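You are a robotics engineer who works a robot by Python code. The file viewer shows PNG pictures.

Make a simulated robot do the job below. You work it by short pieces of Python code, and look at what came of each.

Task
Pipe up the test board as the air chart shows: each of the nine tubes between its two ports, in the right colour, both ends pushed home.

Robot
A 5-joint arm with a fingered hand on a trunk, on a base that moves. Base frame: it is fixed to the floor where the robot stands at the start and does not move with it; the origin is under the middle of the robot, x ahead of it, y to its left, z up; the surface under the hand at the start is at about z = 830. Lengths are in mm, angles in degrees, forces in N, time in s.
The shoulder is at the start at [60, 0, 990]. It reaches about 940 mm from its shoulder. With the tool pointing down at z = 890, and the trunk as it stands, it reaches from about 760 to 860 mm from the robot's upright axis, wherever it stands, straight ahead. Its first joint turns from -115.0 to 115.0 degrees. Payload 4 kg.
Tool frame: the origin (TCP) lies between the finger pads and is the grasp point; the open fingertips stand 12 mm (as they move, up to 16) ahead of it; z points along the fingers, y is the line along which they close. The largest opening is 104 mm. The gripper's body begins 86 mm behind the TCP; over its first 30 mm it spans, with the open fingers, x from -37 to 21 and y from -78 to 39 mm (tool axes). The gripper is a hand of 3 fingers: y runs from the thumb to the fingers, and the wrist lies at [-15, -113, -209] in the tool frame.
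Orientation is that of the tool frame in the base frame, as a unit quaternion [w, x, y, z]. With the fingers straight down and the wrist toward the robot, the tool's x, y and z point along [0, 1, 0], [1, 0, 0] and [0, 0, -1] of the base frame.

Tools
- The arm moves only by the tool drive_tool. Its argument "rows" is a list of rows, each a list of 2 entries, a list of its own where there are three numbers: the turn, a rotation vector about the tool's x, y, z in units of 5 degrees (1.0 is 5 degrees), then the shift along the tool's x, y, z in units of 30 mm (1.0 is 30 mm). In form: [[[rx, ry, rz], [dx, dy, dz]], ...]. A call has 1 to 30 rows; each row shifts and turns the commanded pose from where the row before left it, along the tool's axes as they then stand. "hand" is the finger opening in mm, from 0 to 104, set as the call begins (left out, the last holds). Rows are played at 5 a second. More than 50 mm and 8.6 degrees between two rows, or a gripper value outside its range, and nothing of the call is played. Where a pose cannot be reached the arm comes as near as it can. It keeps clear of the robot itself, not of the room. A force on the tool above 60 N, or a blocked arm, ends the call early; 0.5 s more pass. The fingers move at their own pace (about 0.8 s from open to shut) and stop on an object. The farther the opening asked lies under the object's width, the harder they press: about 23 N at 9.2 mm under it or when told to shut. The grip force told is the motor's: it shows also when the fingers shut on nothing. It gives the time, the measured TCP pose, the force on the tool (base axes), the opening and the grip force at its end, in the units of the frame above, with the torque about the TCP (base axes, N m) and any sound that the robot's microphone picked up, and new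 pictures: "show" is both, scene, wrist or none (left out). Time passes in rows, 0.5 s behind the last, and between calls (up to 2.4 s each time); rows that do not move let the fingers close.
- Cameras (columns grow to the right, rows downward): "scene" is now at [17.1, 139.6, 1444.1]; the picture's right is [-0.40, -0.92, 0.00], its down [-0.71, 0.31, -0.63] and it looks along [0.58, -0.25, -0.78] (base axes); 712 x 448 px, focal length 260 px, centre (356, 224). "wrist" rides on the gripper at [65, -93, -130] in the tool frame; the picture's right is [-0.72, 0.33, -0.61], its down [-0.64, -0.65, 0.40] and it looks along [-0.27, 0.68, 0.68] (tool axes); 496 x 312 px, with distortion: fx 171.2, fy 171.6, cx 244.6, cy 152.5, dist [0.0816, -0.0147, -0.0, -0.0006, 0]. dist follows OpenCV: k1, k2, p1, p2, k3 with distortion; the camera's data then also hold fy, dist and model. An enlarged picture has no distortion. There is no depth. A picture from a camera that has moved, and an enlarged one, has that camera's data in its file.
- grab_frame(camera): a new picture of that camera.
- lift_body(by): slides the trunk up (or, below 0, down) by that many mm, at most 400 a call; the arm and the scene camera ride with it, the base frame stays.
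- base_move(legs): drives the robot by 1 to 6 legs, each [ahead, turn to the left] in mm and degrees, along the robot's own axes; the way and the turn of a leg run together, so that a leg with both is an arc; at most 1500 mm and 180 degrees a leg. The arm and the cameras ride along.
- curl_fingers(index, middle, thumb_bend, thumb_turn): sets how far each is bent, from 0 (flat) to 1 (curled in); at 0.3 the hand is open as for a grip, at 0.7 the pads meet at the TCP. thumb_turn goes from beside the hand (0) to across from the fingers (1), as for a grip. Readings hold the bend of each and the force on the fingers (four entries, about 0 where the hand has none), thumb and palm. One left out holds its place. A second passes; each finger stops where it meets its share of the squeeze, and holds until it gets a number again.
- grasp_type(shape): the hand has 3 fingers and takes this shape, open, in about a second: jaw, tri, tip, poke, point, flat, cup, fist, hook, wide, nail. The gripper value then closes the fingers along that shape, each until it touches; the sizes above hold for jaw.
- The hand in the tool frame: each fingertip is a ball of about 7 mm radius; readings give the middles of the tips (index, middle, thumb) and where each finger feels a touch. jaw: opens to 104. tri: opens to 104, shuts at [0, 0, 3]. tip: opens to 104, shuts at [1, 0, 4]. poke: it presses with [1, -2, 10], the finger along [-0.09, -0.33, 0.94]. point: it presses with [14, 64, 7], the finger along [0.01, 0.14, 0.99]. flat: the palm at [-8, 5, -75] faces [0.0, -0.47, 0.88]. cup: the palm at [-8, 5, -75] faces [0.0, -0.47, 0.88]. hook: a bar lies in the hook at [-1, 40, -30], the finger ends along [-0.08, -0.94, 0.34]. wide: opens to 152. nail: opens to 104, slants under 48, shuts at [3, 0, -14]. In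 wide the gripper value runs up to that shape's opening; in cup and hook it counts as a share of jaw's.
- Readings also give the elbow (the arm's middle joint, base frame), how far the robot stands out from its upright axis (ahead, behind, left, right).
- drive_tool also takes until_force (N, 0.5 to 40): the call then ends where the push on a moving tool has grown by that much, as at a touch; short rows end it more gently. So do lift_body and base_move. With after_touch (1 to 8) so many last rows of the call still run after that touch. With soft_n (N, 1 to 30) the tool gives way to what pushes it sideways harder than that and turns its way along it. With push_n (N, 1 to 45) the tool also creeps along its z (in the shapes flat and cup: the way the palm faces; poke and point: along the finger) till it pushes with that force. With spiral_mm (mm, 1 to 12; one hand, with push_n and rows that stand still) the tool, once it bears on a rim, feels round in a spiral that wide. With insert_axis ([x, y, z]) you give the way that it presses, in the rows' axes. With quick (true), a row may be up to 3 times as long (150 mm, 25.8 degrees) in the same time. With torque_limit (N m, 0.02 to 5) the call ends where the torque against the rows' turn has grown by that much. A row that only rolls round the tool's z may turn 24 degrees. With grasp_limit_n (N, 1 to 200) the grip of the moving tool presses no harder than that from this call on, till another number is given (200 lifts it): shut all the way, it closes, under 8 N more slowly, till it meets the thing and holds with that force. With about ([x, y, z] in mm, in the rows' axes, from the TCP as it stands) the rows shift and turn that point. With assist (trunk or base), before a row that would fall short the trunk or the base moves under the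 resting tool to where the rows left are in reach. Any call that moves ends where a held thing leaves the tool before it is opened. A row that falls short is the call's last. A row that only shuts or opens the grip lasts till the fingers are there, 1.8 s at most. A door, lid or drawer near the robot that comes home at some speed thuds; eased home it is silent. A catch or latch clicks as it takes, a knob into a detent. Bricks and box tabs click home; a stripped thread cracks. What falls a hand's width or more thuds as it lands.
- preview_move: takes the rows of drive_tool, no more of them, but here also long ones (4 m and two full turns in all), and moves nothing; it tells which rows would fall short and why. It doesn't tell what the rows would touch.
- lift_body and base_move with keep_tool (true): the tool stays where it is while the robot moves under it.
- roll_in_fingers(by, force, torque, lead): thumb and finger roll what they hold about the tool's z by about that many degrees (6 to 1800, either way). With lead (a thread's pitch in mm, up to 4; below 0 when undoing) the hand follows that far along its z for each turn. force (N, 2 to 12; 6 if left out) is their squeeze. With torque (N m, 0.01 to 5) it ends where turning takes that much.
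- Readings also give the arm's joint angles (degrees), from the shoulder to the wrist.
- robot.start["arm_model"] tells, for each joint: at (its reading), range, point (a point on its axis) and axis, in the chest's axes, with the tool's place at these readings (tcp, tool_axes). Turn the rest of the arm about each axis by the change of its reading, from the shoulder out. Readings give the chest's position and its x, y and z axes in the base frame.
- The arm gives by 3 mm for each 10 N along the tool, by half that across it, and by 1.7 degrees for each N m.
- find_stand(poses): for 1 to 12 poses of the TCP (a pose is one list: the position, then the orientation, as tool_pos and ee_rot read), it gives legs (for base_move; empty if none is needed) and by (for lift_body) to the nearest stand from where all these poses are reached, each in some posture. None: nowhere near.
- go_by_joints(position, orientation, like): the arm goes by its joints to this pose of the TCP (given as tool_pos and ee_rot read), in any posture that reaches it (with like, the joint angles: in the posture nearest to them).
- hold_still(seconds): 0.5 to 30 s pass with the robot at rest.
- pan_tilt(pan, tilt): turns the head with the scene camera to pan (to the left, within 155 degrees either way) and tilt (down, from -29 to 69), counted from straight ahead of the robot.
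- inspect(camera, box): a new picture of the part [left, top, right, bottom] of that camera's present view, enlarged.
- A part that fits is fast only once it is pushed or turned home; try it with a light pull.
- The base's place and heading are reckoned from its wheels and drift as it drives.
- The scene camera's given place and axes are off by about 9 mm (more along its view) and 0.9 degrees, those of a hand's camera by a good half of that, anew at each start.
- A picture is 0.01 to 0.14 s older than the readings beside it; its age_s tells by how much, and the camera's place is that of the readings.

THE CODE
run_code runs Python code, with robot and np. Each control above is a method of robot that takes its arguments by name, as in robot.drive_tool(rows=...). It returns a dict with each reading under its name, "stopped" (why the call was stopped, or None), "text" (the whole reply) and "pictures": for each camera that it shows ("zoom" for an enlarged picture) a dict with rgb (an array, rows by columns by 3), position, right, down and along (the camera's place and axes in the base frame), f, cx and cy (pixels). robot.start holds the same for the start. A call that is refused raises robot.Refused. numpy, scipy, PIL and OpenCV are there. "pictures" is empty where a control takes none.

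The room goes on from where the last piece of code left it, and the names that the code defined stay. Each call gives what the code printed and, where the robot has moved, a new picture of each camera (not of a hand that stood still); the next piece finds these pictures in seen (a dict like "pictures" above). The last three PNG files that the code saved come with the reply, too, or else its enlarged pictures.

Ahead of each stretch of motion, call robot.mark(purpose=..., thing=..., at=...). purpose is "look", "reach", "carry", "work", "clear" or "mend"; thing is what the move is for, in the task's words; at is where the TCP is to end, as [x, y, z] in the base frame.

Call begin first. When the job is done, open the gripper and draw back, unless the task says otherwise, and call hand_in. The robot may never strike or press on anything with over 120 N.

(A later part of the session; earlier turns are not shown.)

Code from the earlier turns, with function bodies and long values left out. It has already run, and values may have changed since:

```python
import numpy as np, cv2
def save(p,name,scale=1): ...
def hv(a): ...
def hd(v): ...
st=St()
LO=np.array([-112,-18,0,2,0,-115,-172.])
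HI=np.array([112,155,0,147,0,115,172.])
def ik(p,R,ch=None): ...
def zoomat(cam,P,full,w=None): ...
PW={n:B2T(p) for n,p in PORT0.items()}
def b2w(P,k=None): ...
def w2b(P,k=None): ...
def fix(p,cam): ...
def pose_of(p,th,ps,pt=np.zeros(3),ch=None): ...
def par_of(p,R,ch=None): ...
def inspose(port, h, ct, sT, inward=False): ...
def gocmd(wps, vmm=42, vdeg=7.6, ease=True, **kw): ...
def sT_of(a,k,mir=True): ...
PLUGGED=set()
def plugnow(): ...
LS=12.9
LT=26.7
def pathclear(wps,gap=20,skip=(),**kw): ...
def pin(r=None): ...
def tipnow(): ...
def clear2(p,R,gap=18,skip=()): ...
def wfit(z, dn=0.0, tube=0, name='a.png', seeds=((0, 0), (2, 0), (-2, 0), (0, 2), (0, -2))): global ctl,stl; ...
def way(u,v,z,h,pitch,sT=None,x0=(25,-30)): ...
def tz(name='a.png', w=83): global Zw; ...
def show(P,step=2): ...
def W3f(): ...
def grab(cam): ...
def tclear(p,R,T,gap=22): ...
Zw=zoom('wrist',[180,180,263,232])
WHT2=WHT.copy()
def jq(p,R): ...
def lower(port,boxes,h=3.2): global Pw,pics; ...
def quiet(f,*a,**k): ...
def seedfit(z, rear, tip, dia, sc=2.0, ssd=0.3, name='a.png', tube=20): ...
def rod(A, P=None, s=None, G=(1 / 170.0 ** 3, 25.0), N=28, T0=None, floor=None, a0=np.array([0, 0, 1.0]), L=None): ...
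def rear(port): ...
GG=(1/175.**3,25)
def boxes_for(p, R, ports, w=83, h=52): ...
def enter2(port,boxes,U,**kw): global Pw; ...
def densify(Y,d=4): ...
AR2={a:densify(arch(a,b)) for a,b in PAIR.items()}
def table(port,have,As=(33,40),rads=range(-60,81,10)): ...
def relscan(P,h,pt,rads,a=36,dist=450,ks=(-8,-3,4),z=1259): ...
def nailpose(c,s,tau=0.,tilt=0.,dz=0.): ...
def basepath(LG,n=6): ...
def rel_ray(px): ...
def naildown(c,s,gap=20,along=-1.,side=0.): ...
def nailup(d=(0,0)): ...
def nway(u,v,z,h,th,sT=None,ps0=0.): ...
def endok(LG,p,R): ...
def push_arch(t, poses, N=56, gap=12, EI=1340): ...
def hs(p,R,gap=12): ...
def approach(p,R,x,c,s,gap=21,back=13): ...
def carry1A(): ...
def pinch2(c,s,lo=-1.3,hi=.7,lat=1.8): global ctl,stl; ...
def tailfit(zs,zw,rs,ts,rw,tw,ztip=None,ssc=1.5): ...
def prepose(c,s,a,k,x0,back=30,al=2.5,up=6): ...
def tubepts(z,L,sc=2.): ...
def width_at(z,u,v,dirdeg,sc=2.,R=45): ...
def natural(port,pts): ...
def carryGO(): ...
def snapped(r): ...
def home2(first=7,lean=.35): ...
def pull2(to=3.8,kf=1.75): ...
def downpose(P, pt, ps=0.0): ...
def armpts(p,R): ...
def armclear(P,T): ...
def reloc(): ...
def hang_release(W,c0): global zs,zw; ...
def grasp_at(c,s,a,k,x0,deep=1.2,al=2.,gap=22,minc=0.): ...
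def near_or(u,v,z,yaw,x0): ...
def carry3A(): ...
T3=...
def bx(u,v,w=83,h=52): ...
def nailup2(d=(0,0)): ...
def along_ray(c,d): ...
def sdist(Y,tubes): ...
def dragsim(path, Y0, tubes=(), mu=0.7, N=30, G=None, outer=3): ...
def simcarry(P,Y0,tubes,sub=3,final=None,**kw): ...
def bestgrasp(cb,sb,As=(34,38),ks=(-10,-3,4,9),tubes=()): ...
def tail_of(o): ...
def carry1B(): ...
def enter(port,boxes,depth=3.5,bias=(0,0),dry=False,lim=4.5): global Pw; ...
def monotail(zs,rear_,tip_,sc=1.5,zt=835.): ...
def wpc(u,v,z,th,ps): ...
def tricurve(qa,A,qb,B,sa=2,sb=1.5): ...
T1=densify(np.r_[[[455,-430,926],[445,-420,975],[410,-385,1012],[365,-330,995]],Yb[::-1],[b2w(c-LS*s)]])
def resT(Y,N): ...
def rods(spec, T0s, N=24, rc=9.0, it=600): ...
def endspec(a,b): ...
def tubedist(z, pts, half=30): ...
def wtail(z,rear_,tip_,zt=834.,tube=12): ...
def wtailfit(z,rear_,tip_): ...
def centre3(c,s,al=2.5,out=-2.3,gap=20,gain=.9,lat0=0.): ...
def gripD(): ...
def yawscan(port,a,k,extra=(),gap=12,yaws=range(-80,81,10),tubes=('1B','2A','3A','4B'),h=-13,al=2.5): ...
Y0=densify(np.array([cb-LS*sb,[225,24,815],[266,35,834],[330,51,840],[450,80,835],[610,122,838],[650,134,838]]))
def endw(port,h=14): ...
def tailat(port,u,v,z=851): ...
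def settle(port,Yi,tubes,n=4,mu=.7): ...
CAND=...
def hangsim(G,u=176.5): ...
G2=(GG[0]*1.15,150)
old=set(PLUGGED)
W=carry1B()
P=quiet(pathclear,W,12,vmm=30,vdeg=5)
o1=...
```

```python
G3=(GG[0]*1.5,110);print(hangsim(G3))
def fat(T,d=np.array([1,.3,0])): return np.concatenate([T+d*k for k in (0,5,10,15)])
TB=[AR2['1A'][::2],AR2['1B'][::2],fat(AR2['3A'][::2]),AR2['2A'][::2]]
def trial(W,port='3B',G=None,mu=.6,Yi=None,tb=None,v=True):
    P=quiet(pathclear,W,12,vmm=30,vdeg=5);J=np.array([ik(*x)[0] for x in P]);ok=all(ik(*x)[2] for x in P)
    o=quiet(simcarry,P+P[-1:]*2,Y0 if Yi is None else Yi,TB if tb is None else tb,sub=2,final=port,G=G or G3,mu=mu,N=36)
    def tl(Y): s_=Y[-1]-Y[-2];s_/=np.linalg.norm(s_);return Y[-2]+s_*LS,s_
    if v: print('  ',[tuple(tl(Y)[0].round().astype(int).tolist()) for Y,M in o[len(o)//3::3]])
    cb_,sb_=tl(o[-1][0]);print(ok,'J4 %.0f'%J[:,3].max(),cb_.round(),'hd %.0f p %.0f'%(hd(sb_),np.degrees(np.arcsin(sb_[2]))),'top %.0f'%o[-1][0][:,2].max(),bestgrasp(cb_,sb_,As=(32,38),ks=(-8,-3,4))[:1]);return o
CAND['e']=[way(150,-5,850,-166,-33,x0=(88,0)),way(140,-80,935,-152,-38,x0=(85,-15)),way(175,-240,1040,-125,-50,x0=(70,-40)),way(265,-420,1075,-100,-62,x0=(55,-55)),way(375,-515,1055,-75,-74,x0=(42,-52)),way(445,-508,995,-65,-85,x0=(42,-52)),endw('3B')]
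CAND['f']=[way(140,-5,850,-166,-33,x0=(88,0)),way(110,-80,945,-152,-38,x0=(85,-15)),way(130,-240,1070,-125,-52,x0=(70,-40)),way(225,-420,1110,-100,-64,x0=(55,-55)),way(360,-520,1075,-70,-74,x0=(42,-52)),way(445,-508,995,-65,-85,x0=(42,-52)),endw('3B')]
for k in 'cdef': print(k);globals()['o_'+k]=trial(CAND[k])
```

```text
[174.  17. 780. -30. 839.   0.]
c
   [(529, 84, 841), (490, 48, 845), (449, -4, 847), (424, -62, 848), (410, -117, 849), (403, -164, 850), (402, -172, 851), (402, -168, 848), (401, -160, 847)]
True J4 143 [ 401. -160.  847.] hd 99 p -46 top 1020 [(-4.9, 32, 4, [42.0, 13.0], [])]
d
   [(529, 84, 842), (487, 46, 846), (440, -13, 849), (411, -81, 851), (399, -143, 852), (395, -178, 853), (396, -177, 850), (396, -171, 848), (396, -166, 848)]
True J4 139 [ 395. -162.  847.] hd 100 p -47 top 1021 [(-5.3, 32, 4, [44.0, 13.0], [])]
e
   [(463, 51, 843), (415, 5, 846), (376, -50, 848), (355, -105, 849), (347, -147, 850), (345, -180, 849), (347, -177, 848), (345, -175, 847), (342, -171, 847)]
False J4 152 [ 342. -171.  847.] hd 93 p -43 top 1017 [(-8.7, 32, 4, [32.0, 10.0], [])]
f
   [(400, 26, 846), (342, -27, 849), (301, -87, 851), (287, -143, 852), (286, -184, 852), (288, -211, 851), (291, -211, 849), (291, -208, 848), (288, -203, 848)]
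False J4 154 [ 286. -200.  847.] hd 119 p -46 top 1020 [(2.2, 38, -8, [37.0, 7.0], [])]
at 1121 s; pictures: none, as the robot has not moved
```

```python
for ang in (128,135,142,150,160):
    P_=np.r_[PW['3B'][:2]+(455-235)/abs(np.cos(np.radians(ang)))*hv(ang)[:2],770];Y,T,M=rod(rear('3B'),P_,G=G3)
    Y=dragsim([(rear('3B'),np.array([0,0,1.]))]*8,np.r_[Y,[Y[-1]+T[-1]*LT*.8]],TB,mu=.5,G=G3,N=40)[-1][0];sb_=Y[-1]-Y[-2];sb_/=np.linalg.norm(sb_);cb_=Y[-2]+sb_*LS
    print('hang',ang,cb_.round(),'hd %.0f pitch %.0f'%(hd(sb_),np.degrees(np.arcsin(sb_[2]))),bestgrasp(cb_,sb_,As=(32,38),ks=(-8,-3,4))[:2])
for z in (1000,1050,1100,1150):
    row=[]
    for (u,v) in ((130,-240),(170,-330),(225,-420),(290,-490)):
        o=[]
        for h,pt in ((-115,-55),(-95,-65),(-80,-75)):
            w=quiet(way,u,v,z,h,pt,x0=(55,-55));o.append(round(ik(*pose_of(w[:3],w[3],w[4]))[0][3]))
        row.append(o)
    print(z,row)
```

```text
hang 128 [ 236. -261.  755.] hd 133 pitch -60 [(3.4, 38, -8, [40.0, -10.0], []), (1.1, 38, -3, [45.0, -12.0], [])]
hang 135 [ 229. -346.  705.] hd 146 pitch -72 [(30.3, 38, -8, [42.0, -27.0], []), (29.5, 38, -3, [46.0, -30.0], [])]
hang 142 [ 228. -371.  693.] hd 150 pitch -74 [(39.7, 38, -8, [42.0, -31.0], []), (38.7, 38, -3, [46.0, -33.0], [])]
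hang 150 [ 228. -403.  681.] hd 157 pitch -77 [(40.1, 38, -8, [42.0, -35.0], []), (39.4, 38, -3, [46.0, -38.0], [])]
hang 160 [ 227. -439.  670.] hd 165 pitch -78 [(40.1, 38, -8, [43.0, -39.0], []), (39.4, 38, -3, [47.0, -42.0], [])]
1000 [[140, 149, 157], [149, 158, 166], [151, 162, 168], [146, 158, 162]]
1050 [[137, 146, 155], [145, 155, 163], [148, 159, 166], [143, 155, 161]]
1100 [[133, 142, 150], [140, 150, 158], [143, 153, 161], [139, 151, 157]]
1150 [[127, 136, 144], [134, 144, 151], [137, 147, 154], [133, 145, 151]]
at 1121 s; pictures: none, as the robot has not moved
```

```python
CAND['g']=[way(140,-5,850,-166,-33,x0=(88,0)),way(115,-80,945,-152,-38,x0=(85,-15)),way(135,-240,1065,-128,-48,x0=(70,-40)),way(225,-415,1105,-108,-56,x0=(55,-65)),way(350,-510,1075,-88,-68,x0=(42,-72)),way(440,-508,995,-70,-84,x0=(42,-52)),endw('3B')]
print([w[3:].round() for w in CAND['g']]);P=pathclear(CAND['g'],12,vmm=30,vdeg=5);show(P,3)
for G_,mu in ((G3,.6),(G3,1.),(G3,.35),((GG[0],150),.6),((GG[0]*2.2,65),.6)): o_g=trial(CAND['g'],G=G_,mu=mu)
```

```text
[array([96.,  7.]), array([ 88., -10.]), array([ 79., -44.]), array([ 66., -79.]), array([ 42., -77.]), array([ 35., -56.]), array([ 37., -49.])]
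n 36 all ok False qmin [-28. -23.   0.  55.   0. -33. -79.] qmax [ 36.  73.   0. 149.   0.  59.   7.]
[37.7, 58.3, 81.3, 104.2, 124.8, 142.5, 159.2, 175.9, 188.8, 202.2, 215.2, 227.2, 238.3, 247.7, 254.0, 258.0, 254.6, 248.7, 244.0, 240.4, 237.3, 234.1, 231.5, 229.4, 226.1, 213.2, 197.6, 175.0, 151.3, 128.5, 109.2, 91.0, 69.5, 42.4, 23.3, 17.0]
   [171.  11. 799.] True [-25.  73.  55.  59.   6.] tube dir 14 pitch -33  y-share 0.51 37.7
   [132. -16. 872.] True [-27.  56.  75.  54.   6.] tube dir 15 pitch -33  y-share 0.53 104.2
   [116. -66. 930.] True [-28.  39.  96.  45.  -7.] tube dir 25 pitch -37  y-share 0.61 159.2
   [ 119. -128.  991.] True [-26.  23. 111.  41. -21.] tube dir 36 pitch -41  y-share 0.65 202.2
   [ 128. -198. 1044.] True [-21.   7. 123.  41. -36.] tube dir 46 pitch -45  y-share 0.64 238.3
   [ 145. -278. 1078.] True [-13.  -9. 135.  40. -53.] tube dir 58 pitch -50  y-share 0.58 258.0
   [ 183. -355. 1098.] False [ -0. -20. 141.  40. -71.] tube dir 71 pitch -53  y-share 0.43 244.0
   [ 231. -422. 1105.] False [ 15. -23. 144.  34. -79.] tube dir 71 pitch -57  y-share 0.25 234.1
   [ 276. -470. 1098.] False [ 26. -22. 147.  19. -78.] tube dir 73 pitch -63  y-share -0.01 226.1
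   [ 337. -508. 1080.] False [ 34. -12. 148.  -3. -77.] tube dir 89 pitch -68  y-share -0.45 175.0
   [ 405. -509. 1038.] True [ 35.   6. 142. -22. -67.] tube dir 99 pitch -75  y-share -0.73 109.2
   [ 447. -506.  979.] True [ 36.  21. 135. -31. -53.] tube dir 114 pitch -86  y-share -0.94 42.4
   [ 456. -501.  948.] True [ 36.  27. 133. -33. -49.] tube dir -17 pitch -90  y-share 0.84 17.0
   [(411, 28, 845), (359, -22, 848), (324, -76, 850), (315, -129, 851), (318, -168, 851), (322, -178, 850), (325, -177, 848), (324, -176, 847), (322, -173, 846)]
False J4 149 [ 321. -171.  846.] hd 104 p -41 top 1014 [(-6.4, 32, -3, [35.0, 19.0], [])]
   [(414, 27, 846), (363, -23, 848), (329, -76, 850), (319, -127, 851), (320, -166, 851), (323, -178, 849), (326, -177, 848), (325, -177, 847), (324, -176, 846)]
False J4 149 [ 323. -175.  847.] hd 103 p -43 top 1016 [(-3.1, 32, 4, [48.0, 22.0], [])]
   [(408, 30, 845), (354, -20, 848), (318, -76, 850), (310, -130, 851), (317, -171, 851), (322, -180, 849), (328, -176, 848), (325, -173, 846), (321, -166, 845)]
False J4 149 [ 316. -158.  844.] hd 104 p -33 top 1005 [(-2.5, 32, -3, [45.0, 37.0], [])]
   [(403, 27, 849), (346, -25, 851), (308, -83, 853), (304, -142, 853), (312, -174, 853), (315, -177, 856), (320, -177, 852), (322, -176, 849), (321, -176, 849)]
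False J4 149 [ 320. -175.  848.] hd 107 p -45 top 1017 [(-0.9, 32, 4, [50.0, 19.0], [])]
   [(412, 29, 842), (365, -20, 845), (333, -72, 847), (323, -121, 848), (324, -157, 848), (327, -173, 846), (329, -172, 843), (323, -170, 839), (322, -166, 839)]
False J4 149 [ 320. -164.  839.] hd 87 p -17 top 996 [(-8.5, 38, 4, [42.0, 50.0], [])]
at 1121 s; pictures: none, as the robot has not moved
```

```python
CAND['h']=[way(165,0,860,-166,-33,x0=(88,0)),way(185,-50,970,-150,-40,x0=(85,-15)),way(235,-160,1090,-118,-50,x0=(70,-50)),way(295,-300,1135,-82,-56,x0=(50,-80)),way(325,-400,1095,-58,-62,x0=(30,-90)),way(370,-465,1020,-45,-72,x0=(30,-80)),way(440,-500,970,-45,-85,x0=(35,-55)),endw('3B')]
print([w[3:].round() for w in CAND['h']]);P=pathclear(CAND['h'],12,vmm=30,vdeg=5);show(P,3)
print([min(tclear(a,b,AR2[t],12)[0] for t in ('1B','3A','2A')) for a,b in P])
o_h=simcarry(P+P[-1:]*2,Y0,TB,sub=2,final='3B',G=G3,mu=.6,N=36)
```

```text
[array([96.,  5.]), array([ 86., -18.]), array([ 76., -56.]), array([ 61., -87.]), array([ 37., -84.]), array([ 28., -68.]), array([ 33., -54.]), array([ 37., -49.])]
n 37 all ok False qmin [-25. -15.   0.  54.   0. -45. -87.] qmax [ 36.  73.   0. 155.   0.  60.   5.]
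[33.9, 49.3, 67.6, 83.3, 101.3, 115.1, 126.2, 139.0, 155.2, 172.0, 189.4, 206.9, 223.5, 234.8, 233.2, 233.4, 230.4, 224.1, 219.0, 214.5, 209.8, 204.9, 199.6, 193.4, 187.3, 181.1, 173.7, 158.0, 142.1, 126.1, 109.9, 93.1, 77.5, 58.4, 36.7, 22.3, 17.0]
   [176.  11. 801.] True [-24.  73.  54.  60.   5.] tube dir 14 pitch -33  y-share 0.51 33.9
   [167.  -8. 887.] True [-25.  57.  69.  58.   3.] tube dir 15 pitch -34  y-share 0.54 83.3
   [179. -36. 947.] True [-23.  44.  83.  51. -12.] tube dir 25 pitch -38  y-share 0.62 126.2
   [ 196.  -75. 1007.] True [-21.  32.  93.  48. -28.] tube dir 38 pitch -43  y-share 0.65 172.0
   [ 221. -129. 1069.] True [-16.  19. 102.  48. -47.] tube dir 54 pitch -47  y-share 0.61 223.5
   [ 252. -197. 1109.] True [-10.   7. 113.  44. -67.] tube dir 74 pitch -53  y-share 0.48 233.4
   [ 286. -275. 1133.] True [ -0.  -5. 124.  36. -85.] tube dir 95 pitch -55  y-share 0.20 219.0
   [ 306. -339. 1127.] True [  9. -13. 137.  19. -86.] tube dir 105 pitch -60  y-share -0.16 204.9
   [ 320. -386. 1103.] False [ 16. -15. 149.  -4. -85.] tube dir 119 pitch -62  y-share -0.57 187.3
   [ 342. -431. 1065.] False [ 23.  -5. 155. -28. -79.] tube dir 127 pitch -65  y-share -0.83 158.0
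   [ 369. -464. 1021.] False [ 29.   9. 153. -44. -68.] tube dir 135 pitch -72  y-share -0.97 109.9
   [ 424. -496.  983.] True [ 35.  20. 142. -40. -57.] tube dir 134 pitch -81  y-share -1.00 58.4
   [ 456. -501.  948.] True [ 36.  27. 133. -33. -49.] tube dir -17 pitch -90  y-share 0.84 17.0
   [ 456. -501.  948.] True [ 36.  27. 133. -33. -49.] tube dir -17 pitch -90  y-share 0.84 17.0
[327, 331, 333, 329, 324, 320, 314, 303, 290, 277, 263, 248, 233, 217, 200, 185, 169, 154, 140, 127, 117, 106, 97, 89, 82, 76, 71, 67, 62, 60, 61, 59, 40, 25, 18, 13, 10]
[181.  11. 806.] tail [624. 126. 834.] hd 15 pitch -1 M [-1.9  6.5  0.3]
[170.   0. 863.] tail [609. 122. 834.] hd 16 pitch -0 M [-2.9 10.8  0.3]
[176. -18. 916.] tail [598. 119. 834.] hd 18 pitch -2 M [-4.1 12.5  0. ]
[184. -36. 952.] tail [589. 116. 835.] hd 19 pitch -7 M [-5.6 13.1 -0.6]
[194. -59. 990.] tail [574. 110. 839.] hd 20 pitch -16 M [-7.5 13.4 -1.2]
[ 208.  -90. 1034.] tail [549. 101. 842.] hd 23 pitch -26 M [-10.   13.1  -1.6]
[ 225. -127. 1074.] tail [514.  87. 846.] hd 27 pitch -37 M [-12.8  12.   -1.9]
[ 244. -172. 1103.] tail [471.  66. 849.] hd 34 pitch -47 M [-15.8   9.7  -2.1]
[ 265. -219. 1124.] tail [422.  39. 851.] hd 42 pitch -54 M [-18.3   5.8  -2.2]
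[ 286. -272. 1139.] tail [367.  -2. 852.] hd 54 pitch -60 M [-19.7   1.2  -2.1]
[ 302. -320. 1138.] tail [335. -43. 853.] hd 68 pitch -62 M [-20.1  -1.2  -1.6]
[ 310. -353. 1127.] tail [320. -67. 852.] hd 71 pitch -59 M [-19.7  -3.4  -1.9]
[ 319. -385. 1110.] tail [310. -83. 851.] hd 73 pitch -54 M [-18.9  -5.3  -2.4]
[ 333. -418. 1085.] tail [306. -95. 849.] hd 78 pitch -48 M [-18.1  -6.2  -2.6]
[ 348. -442. 1057.] tail [ 305. -102.  848.] hd 83 pitch -42 M [-17.6  -6.5  -2.6]
[ 367. -464. 1028.] tail [ 304. -111.  846.] hd 88 pitch -37 M [-17.4  -6.8  -2.5]
[ 402. -487. 1002.] tail [ 306. -130.  845.] hd 98 pitch -34 M [-17.3  -6.9  -1.6]
[ 441. -501.  975.] tail [ 312. -148.  844.] hd 107 pitch -31 M [-17.1  -7.1  -0.6]
[ 455. -502.  954.] tail [ 313. -152.  844.] hd 107 pitch -30 M [-16.1  -7.9   0. ]
[ 455. -502.  954.] tail [ 313. -154.  844.] hd 108 pitch -30 M [-15.8  -7.6   0. ]
[ 455. -502.  926.] tail [ 313. -153.  844.] hd 108 pitch -32 M [-13.4  -6.2   0. ]
at 1121 s; pictures: none, as the robot has not moved
```

```python
CAND['i']=[way(152,-3,850,-166,-33,x0=(88,0)),way(140,-75,930,-153,-37,x0=(85,-15)),way(170,-225,1010,-131,-45,x0=(70,-40)),way(265,-395,1040,-112,-53,x0=(55,-65)),way(375,-497,1020,-92,-68,x0=(42,-72)),way(443,-506,980,-75,-84,x0=(42,-52)),endw('3B')]
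print([w[3:].round() for w in CAND['i']]);P=pathclear(CAND['i'],12,vmm=30,vdeg=5);show(P,3)
print([min(tclear(a,b,AR2[t],12)[0] for t in ('1B','3A','2A')) for a,b in P]);o_i=trial(CAND['i']);print(LO,HI)
```

```text
[array([96.,  6.]), array([ 89., -11.]), array([ 82., -44.]), array([ 70., -79.]), array([ 44., -76.]), array([ 36., -56.]), array([ 37., -49.])]
n 34 all ok True qmin [-26.  -5.   0.  54.   0. -33. -79.] qmax [ 36.  73.   0. 145.   0.  59.   6.]
[36.1, 54.4, 75.6, 94.9, 111.7, 126.5, 141.0, 153.0, 162.7, 171.3, 177.9, 183.1, 186.6, 188.3, 189.2, 181.7, 172.0, 165.0, 160.1, 156.7, 155.6, 154.4, 153.9, 145.1, 132.8, 120.6, 103.0, 88.2, 77.2, 67.1, 54.0, 37.8, 22.4, 17.0]
   [174.  12. 800.] True [-25.  73.  54.  59.   5.] tube dir 14 pitch -33  y-share 0.51 36.1
   [146. -19. 877.] True [-26.  56.  75.  54.   4.] tube dir 16 pitch -34  y-share 0.54 94.9
   [140. -74. 929.] True [-25.  40.  95.  45. -11.] tube dir 27 pitch -37  y-share 0.61 141.0
   [ 150. -147.  978.] True [-21.  24. 112.  40. -27.] tube dir 38 pitch -41  y-share 0.63 171.3
   [ 170. -226. 1010.] True [-14.  11. 125.  36. -44.] tube dir 49 pitch -45  y-share 0.62 186.6
   [ 205. -305. 1029.] True [ -4.   0. 135.  32. -64.] tube dir 62 pitch -49  y-share 0.53 181.7
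   [ 253. -379. 1040.] True [ 10.  -5. 139.  27. -78.] tube dir 69 pitch -52  y-share 0.39 160.1
   [ 298. -435. 1037.] True [ 22.  -5. 142.  15. -78.] tube dir 67 pitch -58  y-share 0.20 154.4
   [ 342. -479. 1029.] True [ 30.  -1. 145.  -3. -78.] tube dir 77 pitch -65  y-share -0.16 132.8
   [ 401. -502. 1010.] True [ 34.  10. 142. -23. -72.] tube dir 93 pitch -72  y-share -0.58 88.2
   [ 437. -506.  987.] True [ 36.  19. 137. -30. -59.] tube dir 102 pitch -82  y-share -0.82 54.0
   [ 456. -501.  948.] True [ 36.  27. 133. -33. -49.] tube dir -17 pitch -90  y-share 0.84 17.0
   [ 456. -501.  948.] True [ 36.  27. 133. -33. -49.] tube dir -17 pitch -90  y-share 0.84 17.0
[329, 336, 339, 337, 333, 324, 311, 293, 275, 257, 240, 222, 206, 191, 176, 162, 149, 136, 125, 115, 104, 97, 93, 90, 86, 80, 67, 51, 39, 31, 26, 20, 14, 10]
   [(469, 49, 841), (435, 12, 843), (412, -31, 845), (402, -75, 845), (399, -112, 846), (396, -131, 846), (397, -141, 845), (398, -140, 845), (398, -138, 844)]
True J4 145 [ 398. -138.  844.] hd 99 p -34 top 1008 [(0.9, 38, 4, [43.0, 22.0], [])]
[-112.  -18.    0.    2.    0. -115. -172.] [112. 155.   0. 147.   0. 115. 172.]
at 1121 s; pictures: none, as the robot has not moved
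```

```python
W=CAND['i'];robot.mark(purpose='carry',thing='white tube to valve port 3B',at=W[-1][:3].round().tolist())
r=gocmd(W,vmm=30,vdeg=5);pin();tz('b.png');wfit(Zw,name='a.png');gripD();print(boxes_for(st.p,st.R,['3B','2B']))
g=fix(grab('scene'),'scene');zs=zoomat('scene',w2b(np.array([400,-280,900.])),g,w=230);save(zs,'s.png',1.5)
```

```text
t 1129 stop None pos [ 432.7 -489.3  946.2] err [ 0.98  0.64 -1.56] rot err 0.3 F [-0.4, 0.6, -0.4] gap 6.2 grip 12.3
t 1129.0 F 11.3 11.2 tips [2.4 9.2 3.7] [ -2.5 -12.2   2.6] dist 22.0 axis pt [ 1.42 -1.32  4.16] bias [ 1.24 -0.44  1.01]
cost 19 n [29] c [ 432.93 -490.89  937.07] hd 1 pitch -89 sd [0.67 0.17 0.49] [1.5 0.5] 
outward -0.2 along 6.2 toward index 1.2 skew 7 a,k [37. -3.]
marker -0.19 yc -1.50 D 0.3
{'3B': (array([201., 184.]), 196), '2B': (array([202., 149.]), 192)}
at 1132 s; pictures: scene, wrist, b.png, a.png, s.png
```

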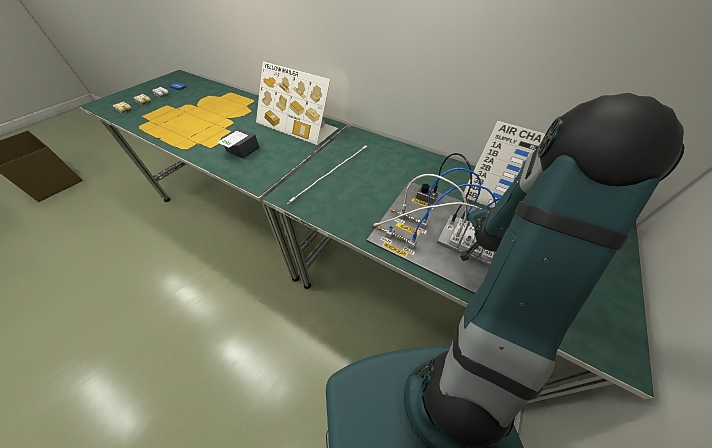

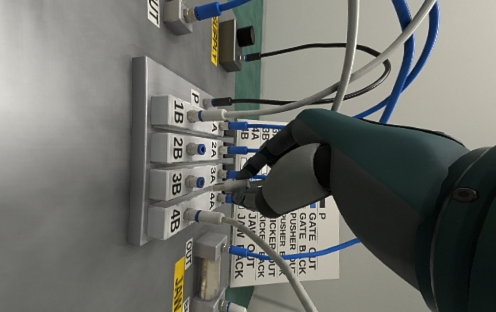

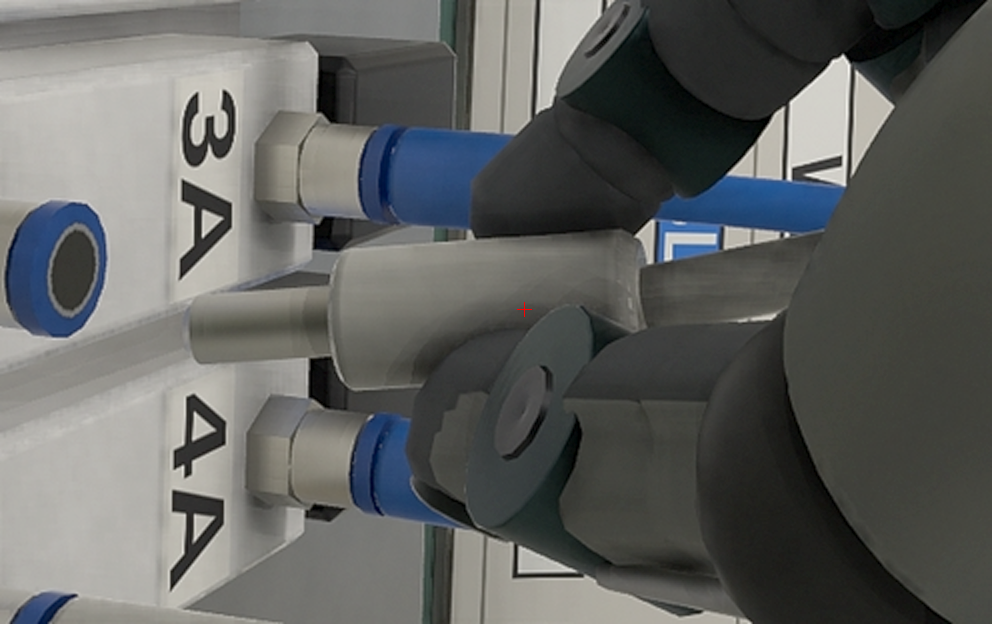

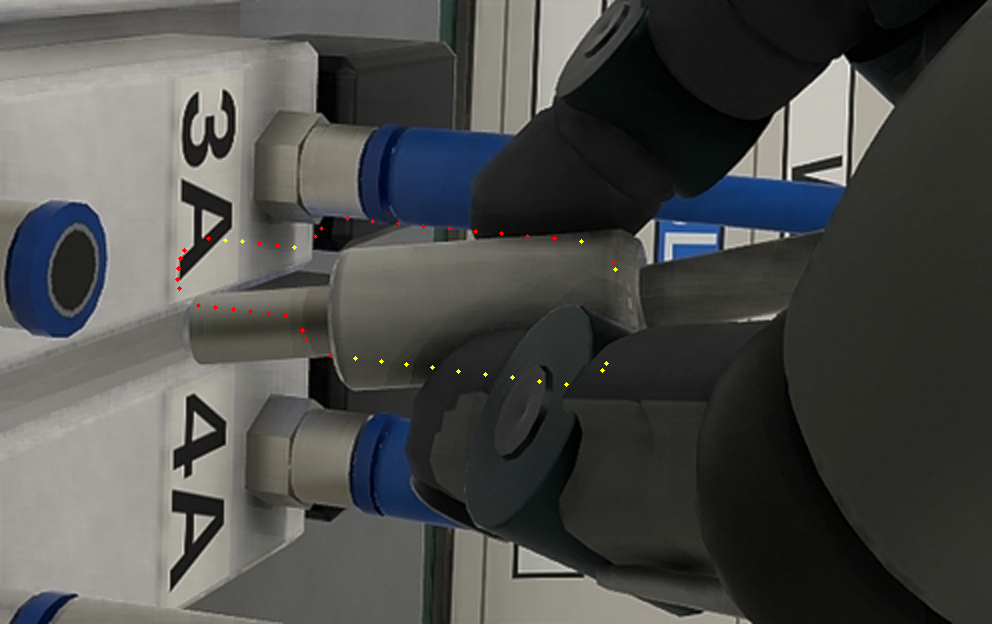

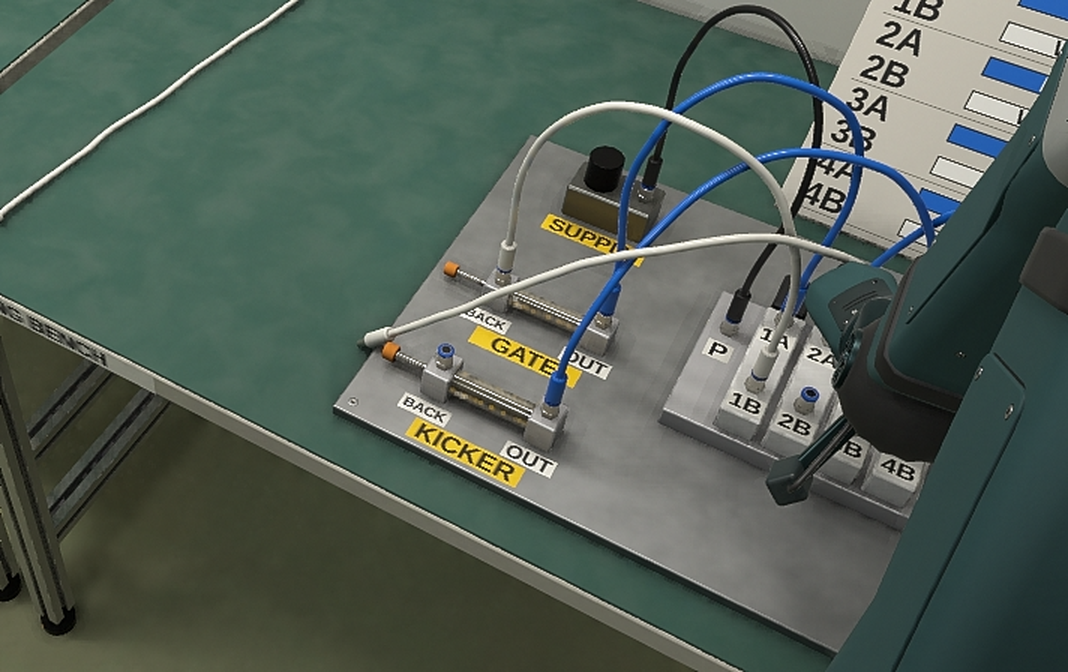

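```python
c,s=seedfit(Zw,(622,296),(196,328),146,name=None,tube=0)
ctl=st.R.T@(c-st.p);stl=st.R.T@s;wfit(Zw,name='a.png',seeds=((0,0),(1,0),(-1,0),(0,1),(0,-1)));gripD();print(plugnow()[1],b2w(tipnow()))
```

```text
cost 2 n [35] c [ 429.69 -490.62  941.38] hd -130 pitch -80 sd [1.08 0.25 0.43] [1.7 0.6] 
score 70 board [ 453.54 -501.44  941.38] hd -128 pitch -80
outward -2.7 along 2.1 toward index -1.3 skew -3 a,k [ 35. -13.]
cost 5 n [35] c [ 431.   -490.93  940.87] hd -136 pitch -79 sd [0.96 0.23 0.41] [1.2 1.2] 
outward -1.5 along 2.6 toward index -0.6 skew -4 a,k [ 36. -14.]
marker -0.11 yc -1.50 D 0.5
[-0.14 -0.13 -0.98] [ 451.32 -505.36  914.66]
at 1132 s; pictures: a.png
```

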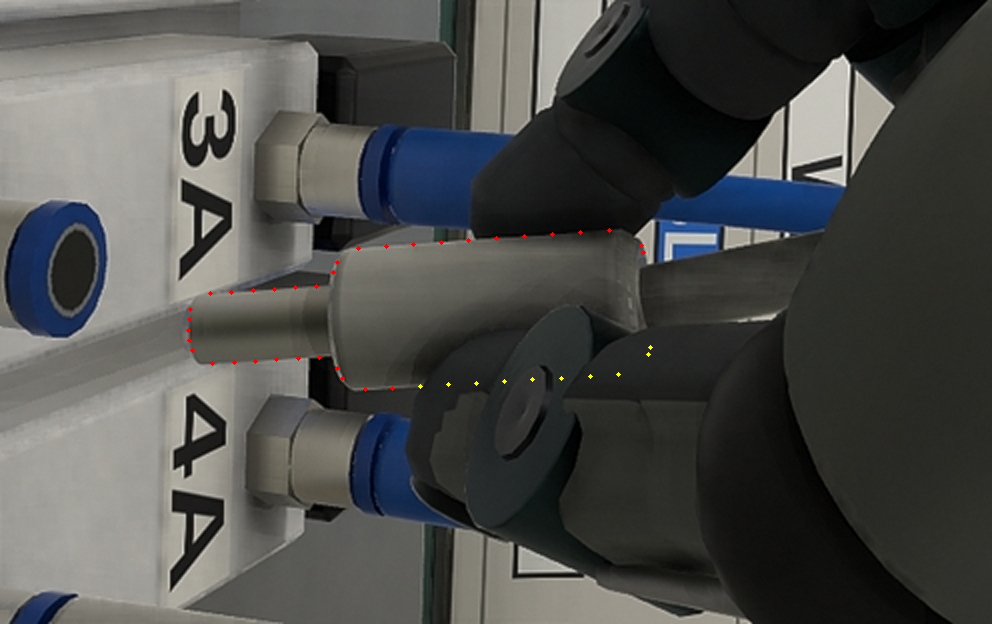

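```python
for k_ in (-14,-11,-8):
    sT=sT_of(36,k_,True);p_,R_=inspose('3B',-13,ctl,sT);print(k_,np.round(par_of(p_,R_)),jq(p_,R_),clear2(p_,R_,8,skip=('3B',)),{k:tclear(p_,R_,T_,8)[0] for k,T_ in (('1B',AR2['1B']),('2A',AR2['2A']),('3A',AR2['3A']),('4B',WHT2))})
```

```text
-14 [ 29. -41.] (True, [37, 35, 135, -51, -41]) (15.5, 21.5, [0.0, -17.0, -13.0]) {'1B': 14, '2A': 45, '3A': 48, '4B': 22}
-11 [ 31. -42.] (True, [36, 34, 134, -46, -42]) (15.2, 21.2, [0.0, -17.0, -13.0]) {'1B': 12, '2A': 44, '3A': 48, '4B': 22}
-8 [ 34. -44.] (True, [36, 33, 133, -42, -44]) (14.9, 20.9, [0.0, -17.0, -13.0]) {'1B': 9, '2A': 44, '3A': 48, '4B': 22}
at 1132 s; pictures: none, as the robot has not moved
```

```python
robot.mark(purpose='work',thing='white tube plug into valve port 3B',at=(st.p+[0,0,-27]).round().tolist())
lower('3B',[bx(201,184),bx(202,149)],h=4.5);print(boxes_for(st.p,st.R,['3B','2B']));pin()
```

```text
anchor [('3B', 0.02), ('2B', 0.02)] [-0.43 -0.03 -1.34 -0.1   0.01  0.06] sd [0.75 0.25 0.47]
offset [-0.43 -0.12 -1.34]
t 1133 stop None pos [ 429.9 -489.5  934.5] err [-1.3  1.5 -1.5] rot err 0.1 F [0.7, 0.7, -0.8] gap 5.8 grip 12.2
cost 6 n [35] c [ 429.13 -490.83  928.85] hd -68 pitch -87 sd [1.03 0.29 0.36] [1.3 0.6] 
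outward -1.2 along 2.7 toward index -0.9 skew -3 a,k [ 33. -15.]
px/mm x [ 17. -15.] y [ -7. -44.] z [42. -3.] hole at [409. 357.]
tip-hole [-1.05 -0.58  3.06] [ 0.02 -0.05 -1.  ]
{'3B': (array([211., 189.]), 189), '2B': (array([206., 154.]), 184)}
t 1133.4 F 11.4 11.3 tips [2.4 9.2 3.7] [ -3.1 -11.    2.3] dist 21.0 axis pt [ 0.87 -0.95  3.39] bias [ 0.95 -0.59  0.39]
at 1136 s; pictures: scene, wrist, b.png, a.png
```

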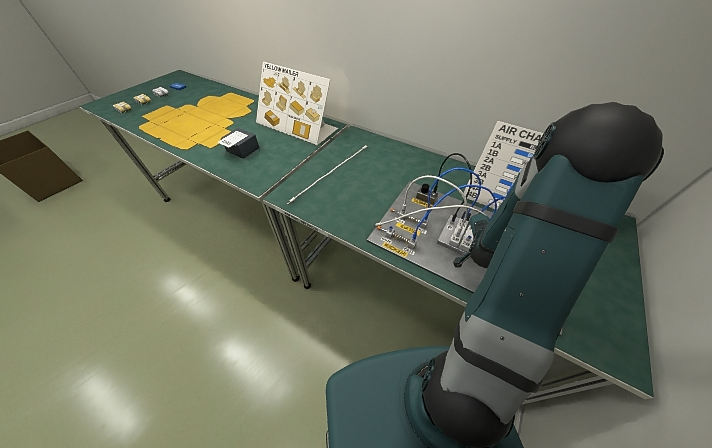

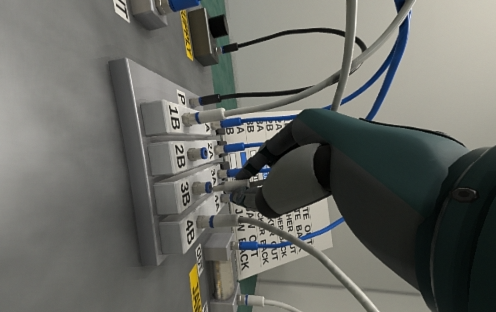

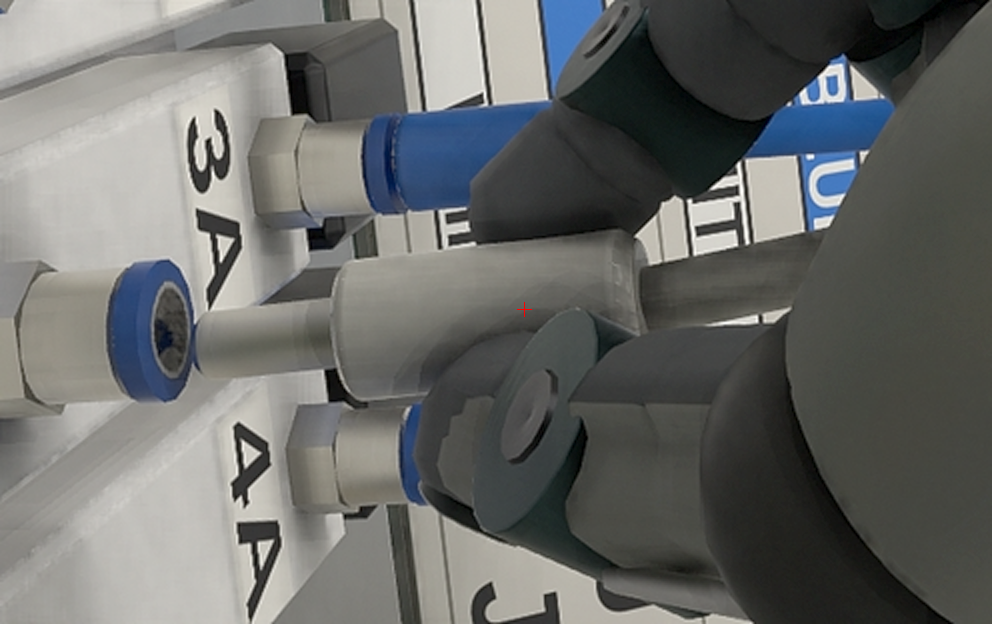

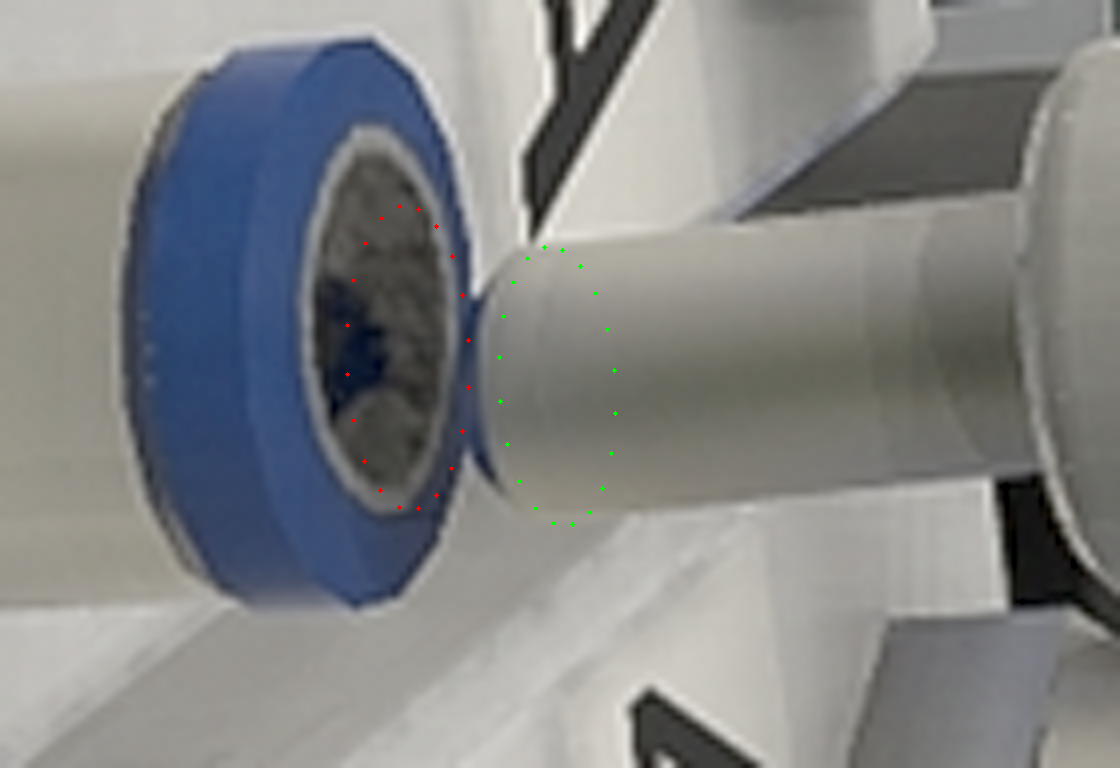

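```python
enter2('3B',[bx(206,140,w=83,h=52)],(380,319))
```

```text
anchor [('2B', 0.06), ('3B', 0.08)] [-2.04  1.45 -1.21 -0.27  0.04  0.11] sd [0.89 0.25 0.42]
tip-hole [ 0.58 -1.99  2.92]
t 1140 None pos [ 431.3 -488.8  929.3] F [-0.3, 1.0, 1.4] [-0.43, 0.8, 1.17] fing [11.8, 0.1, 0.0, 0.0, 11.4, 0.0] []
px/mm x [ 17. -15.] y [ -7. -45.] z [43. -3.] hole at [580. 356.]
[ 2.05 -1.29 -2.28]
t 1140.4 F 11.8 11.4 tips [2.4 9.2 3.7] [ -3.1 -11.    2.3] dist 21.0 axis pt [ 1.   -0.78  3.44] bias [ 1.1  -0.55  0.47]
at 1140 s; pictures: scene, wrist, b.png, a.png
```

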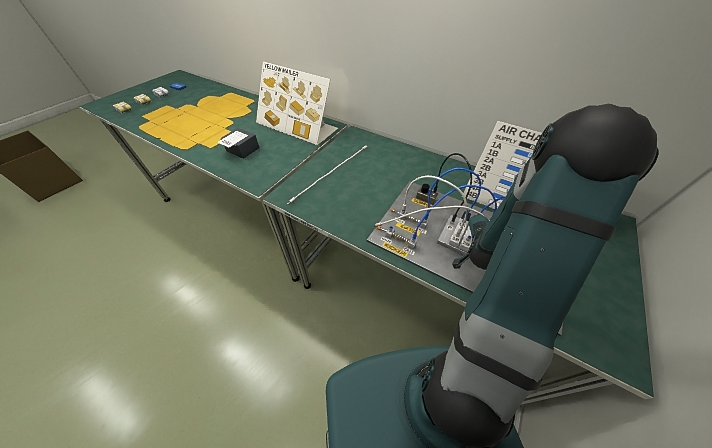

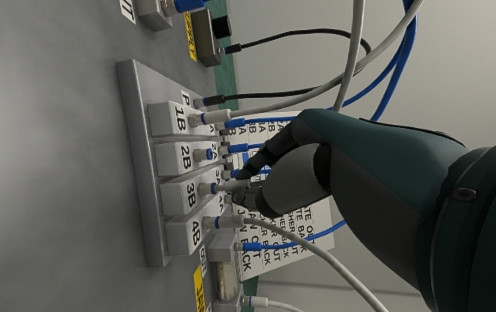

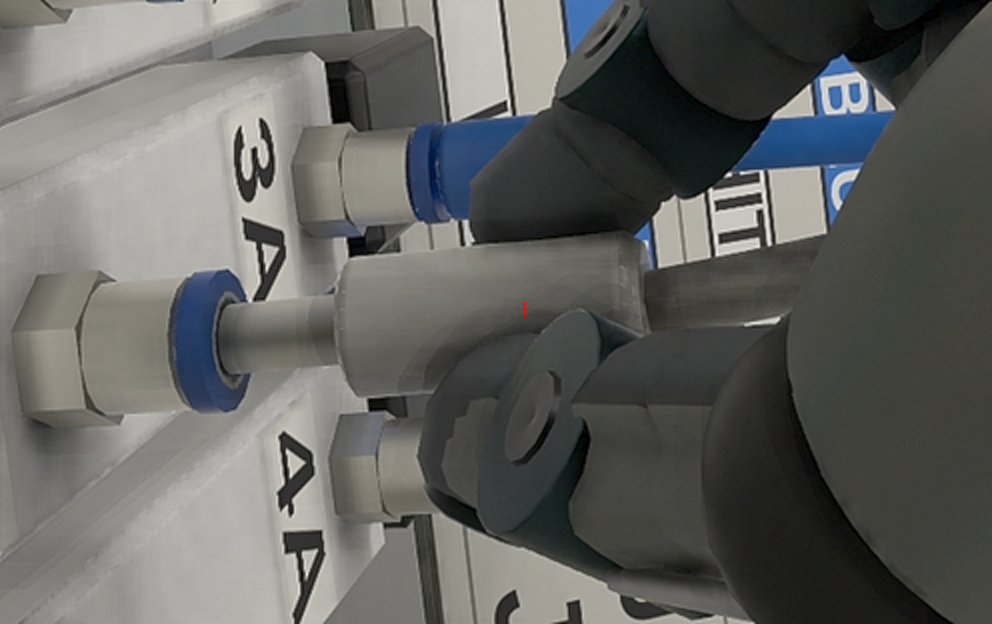

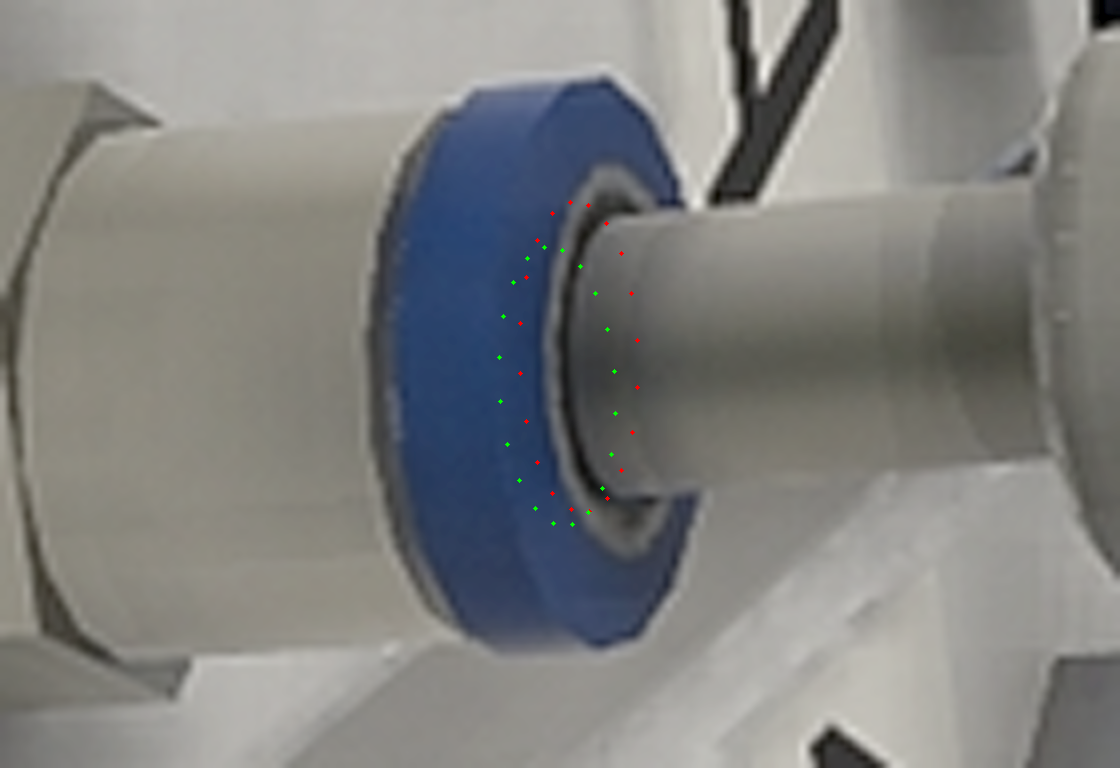

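```python
ok=home2(first=6,lean=.3)
```

```text
t 1142 None pos [ 429.9 -489.3  921.9] F [1.6, 2.3, 9.2] [0.88, 2.69, 9.14] fing [24.1, 0.0, 0.0, 0.1, 21.6, 0.0] []
t 1144 None pos [ 428.8 -488.8  916.7] F [1.0, 2.9, 9.1] [0.74, 3.46, 10.35] fing [24.5, 0.0, 0.0, 0.0, 21.8, 0.1] ['heard: snap']
t 1143.6 F 24.5 21.8 tips [0.8 8.9 3.5] [-5.1 -9.1  2.1] dist 19.0 axis pt [-1.86  0.81  3.86] bias [0.18 0.22 1.41]
snap
at 1144 s; pictures: scene, wrist, b.png
```

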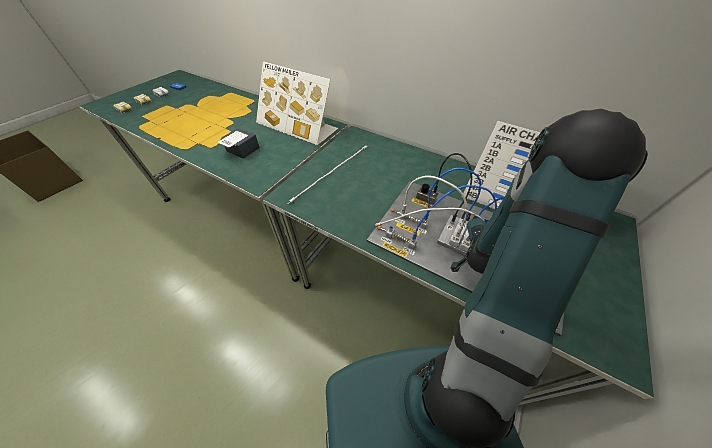

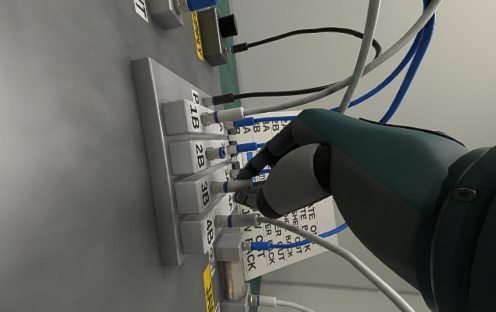

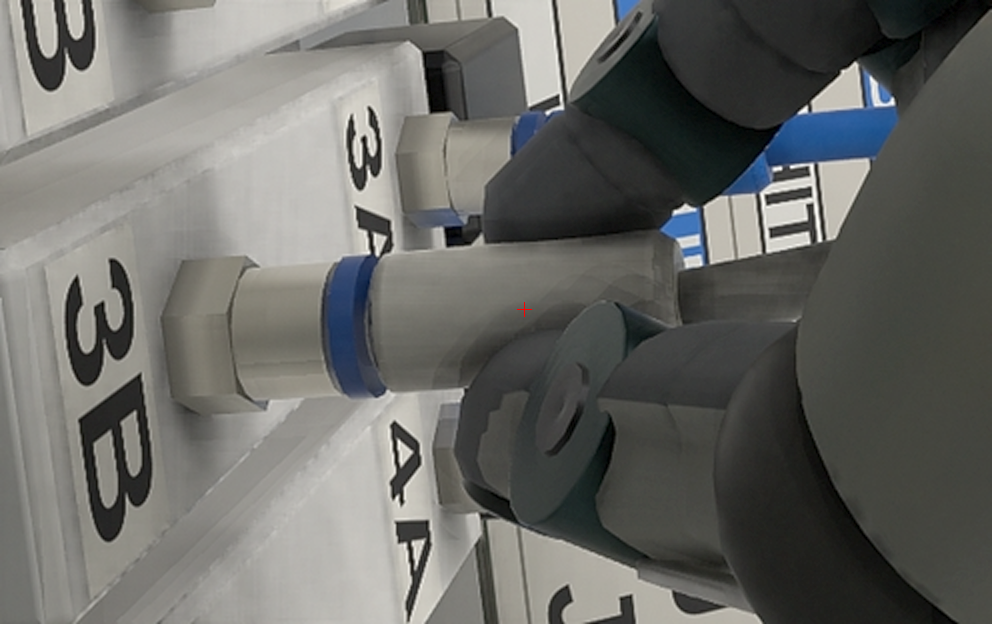

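```python
f=pull2();print(f);PLUGGED.add('3B')
g=fix(grab('scene'),'scene');zs=zoomat('scene',w2b(np.array([385,-170,860.])),g);save(zs,'s.png',1.5)
zs2=zoomat('scene',w2b(np.array([400,-330,930.])),g,w=200);save(zs2,'a.png',1.5)
```

```text
t 1145 None pos [ 429.1 -487.2  918.9] F [-0.9, -0.6, -5.4] [-0.26, -0.61, -4.72] fing [21.9, 0.1, 0.0, 0.1, 21.9, 0.0] []
-4.72
at 1145 s; pictures: scene, wrist, b.png, s.png, a.png
```

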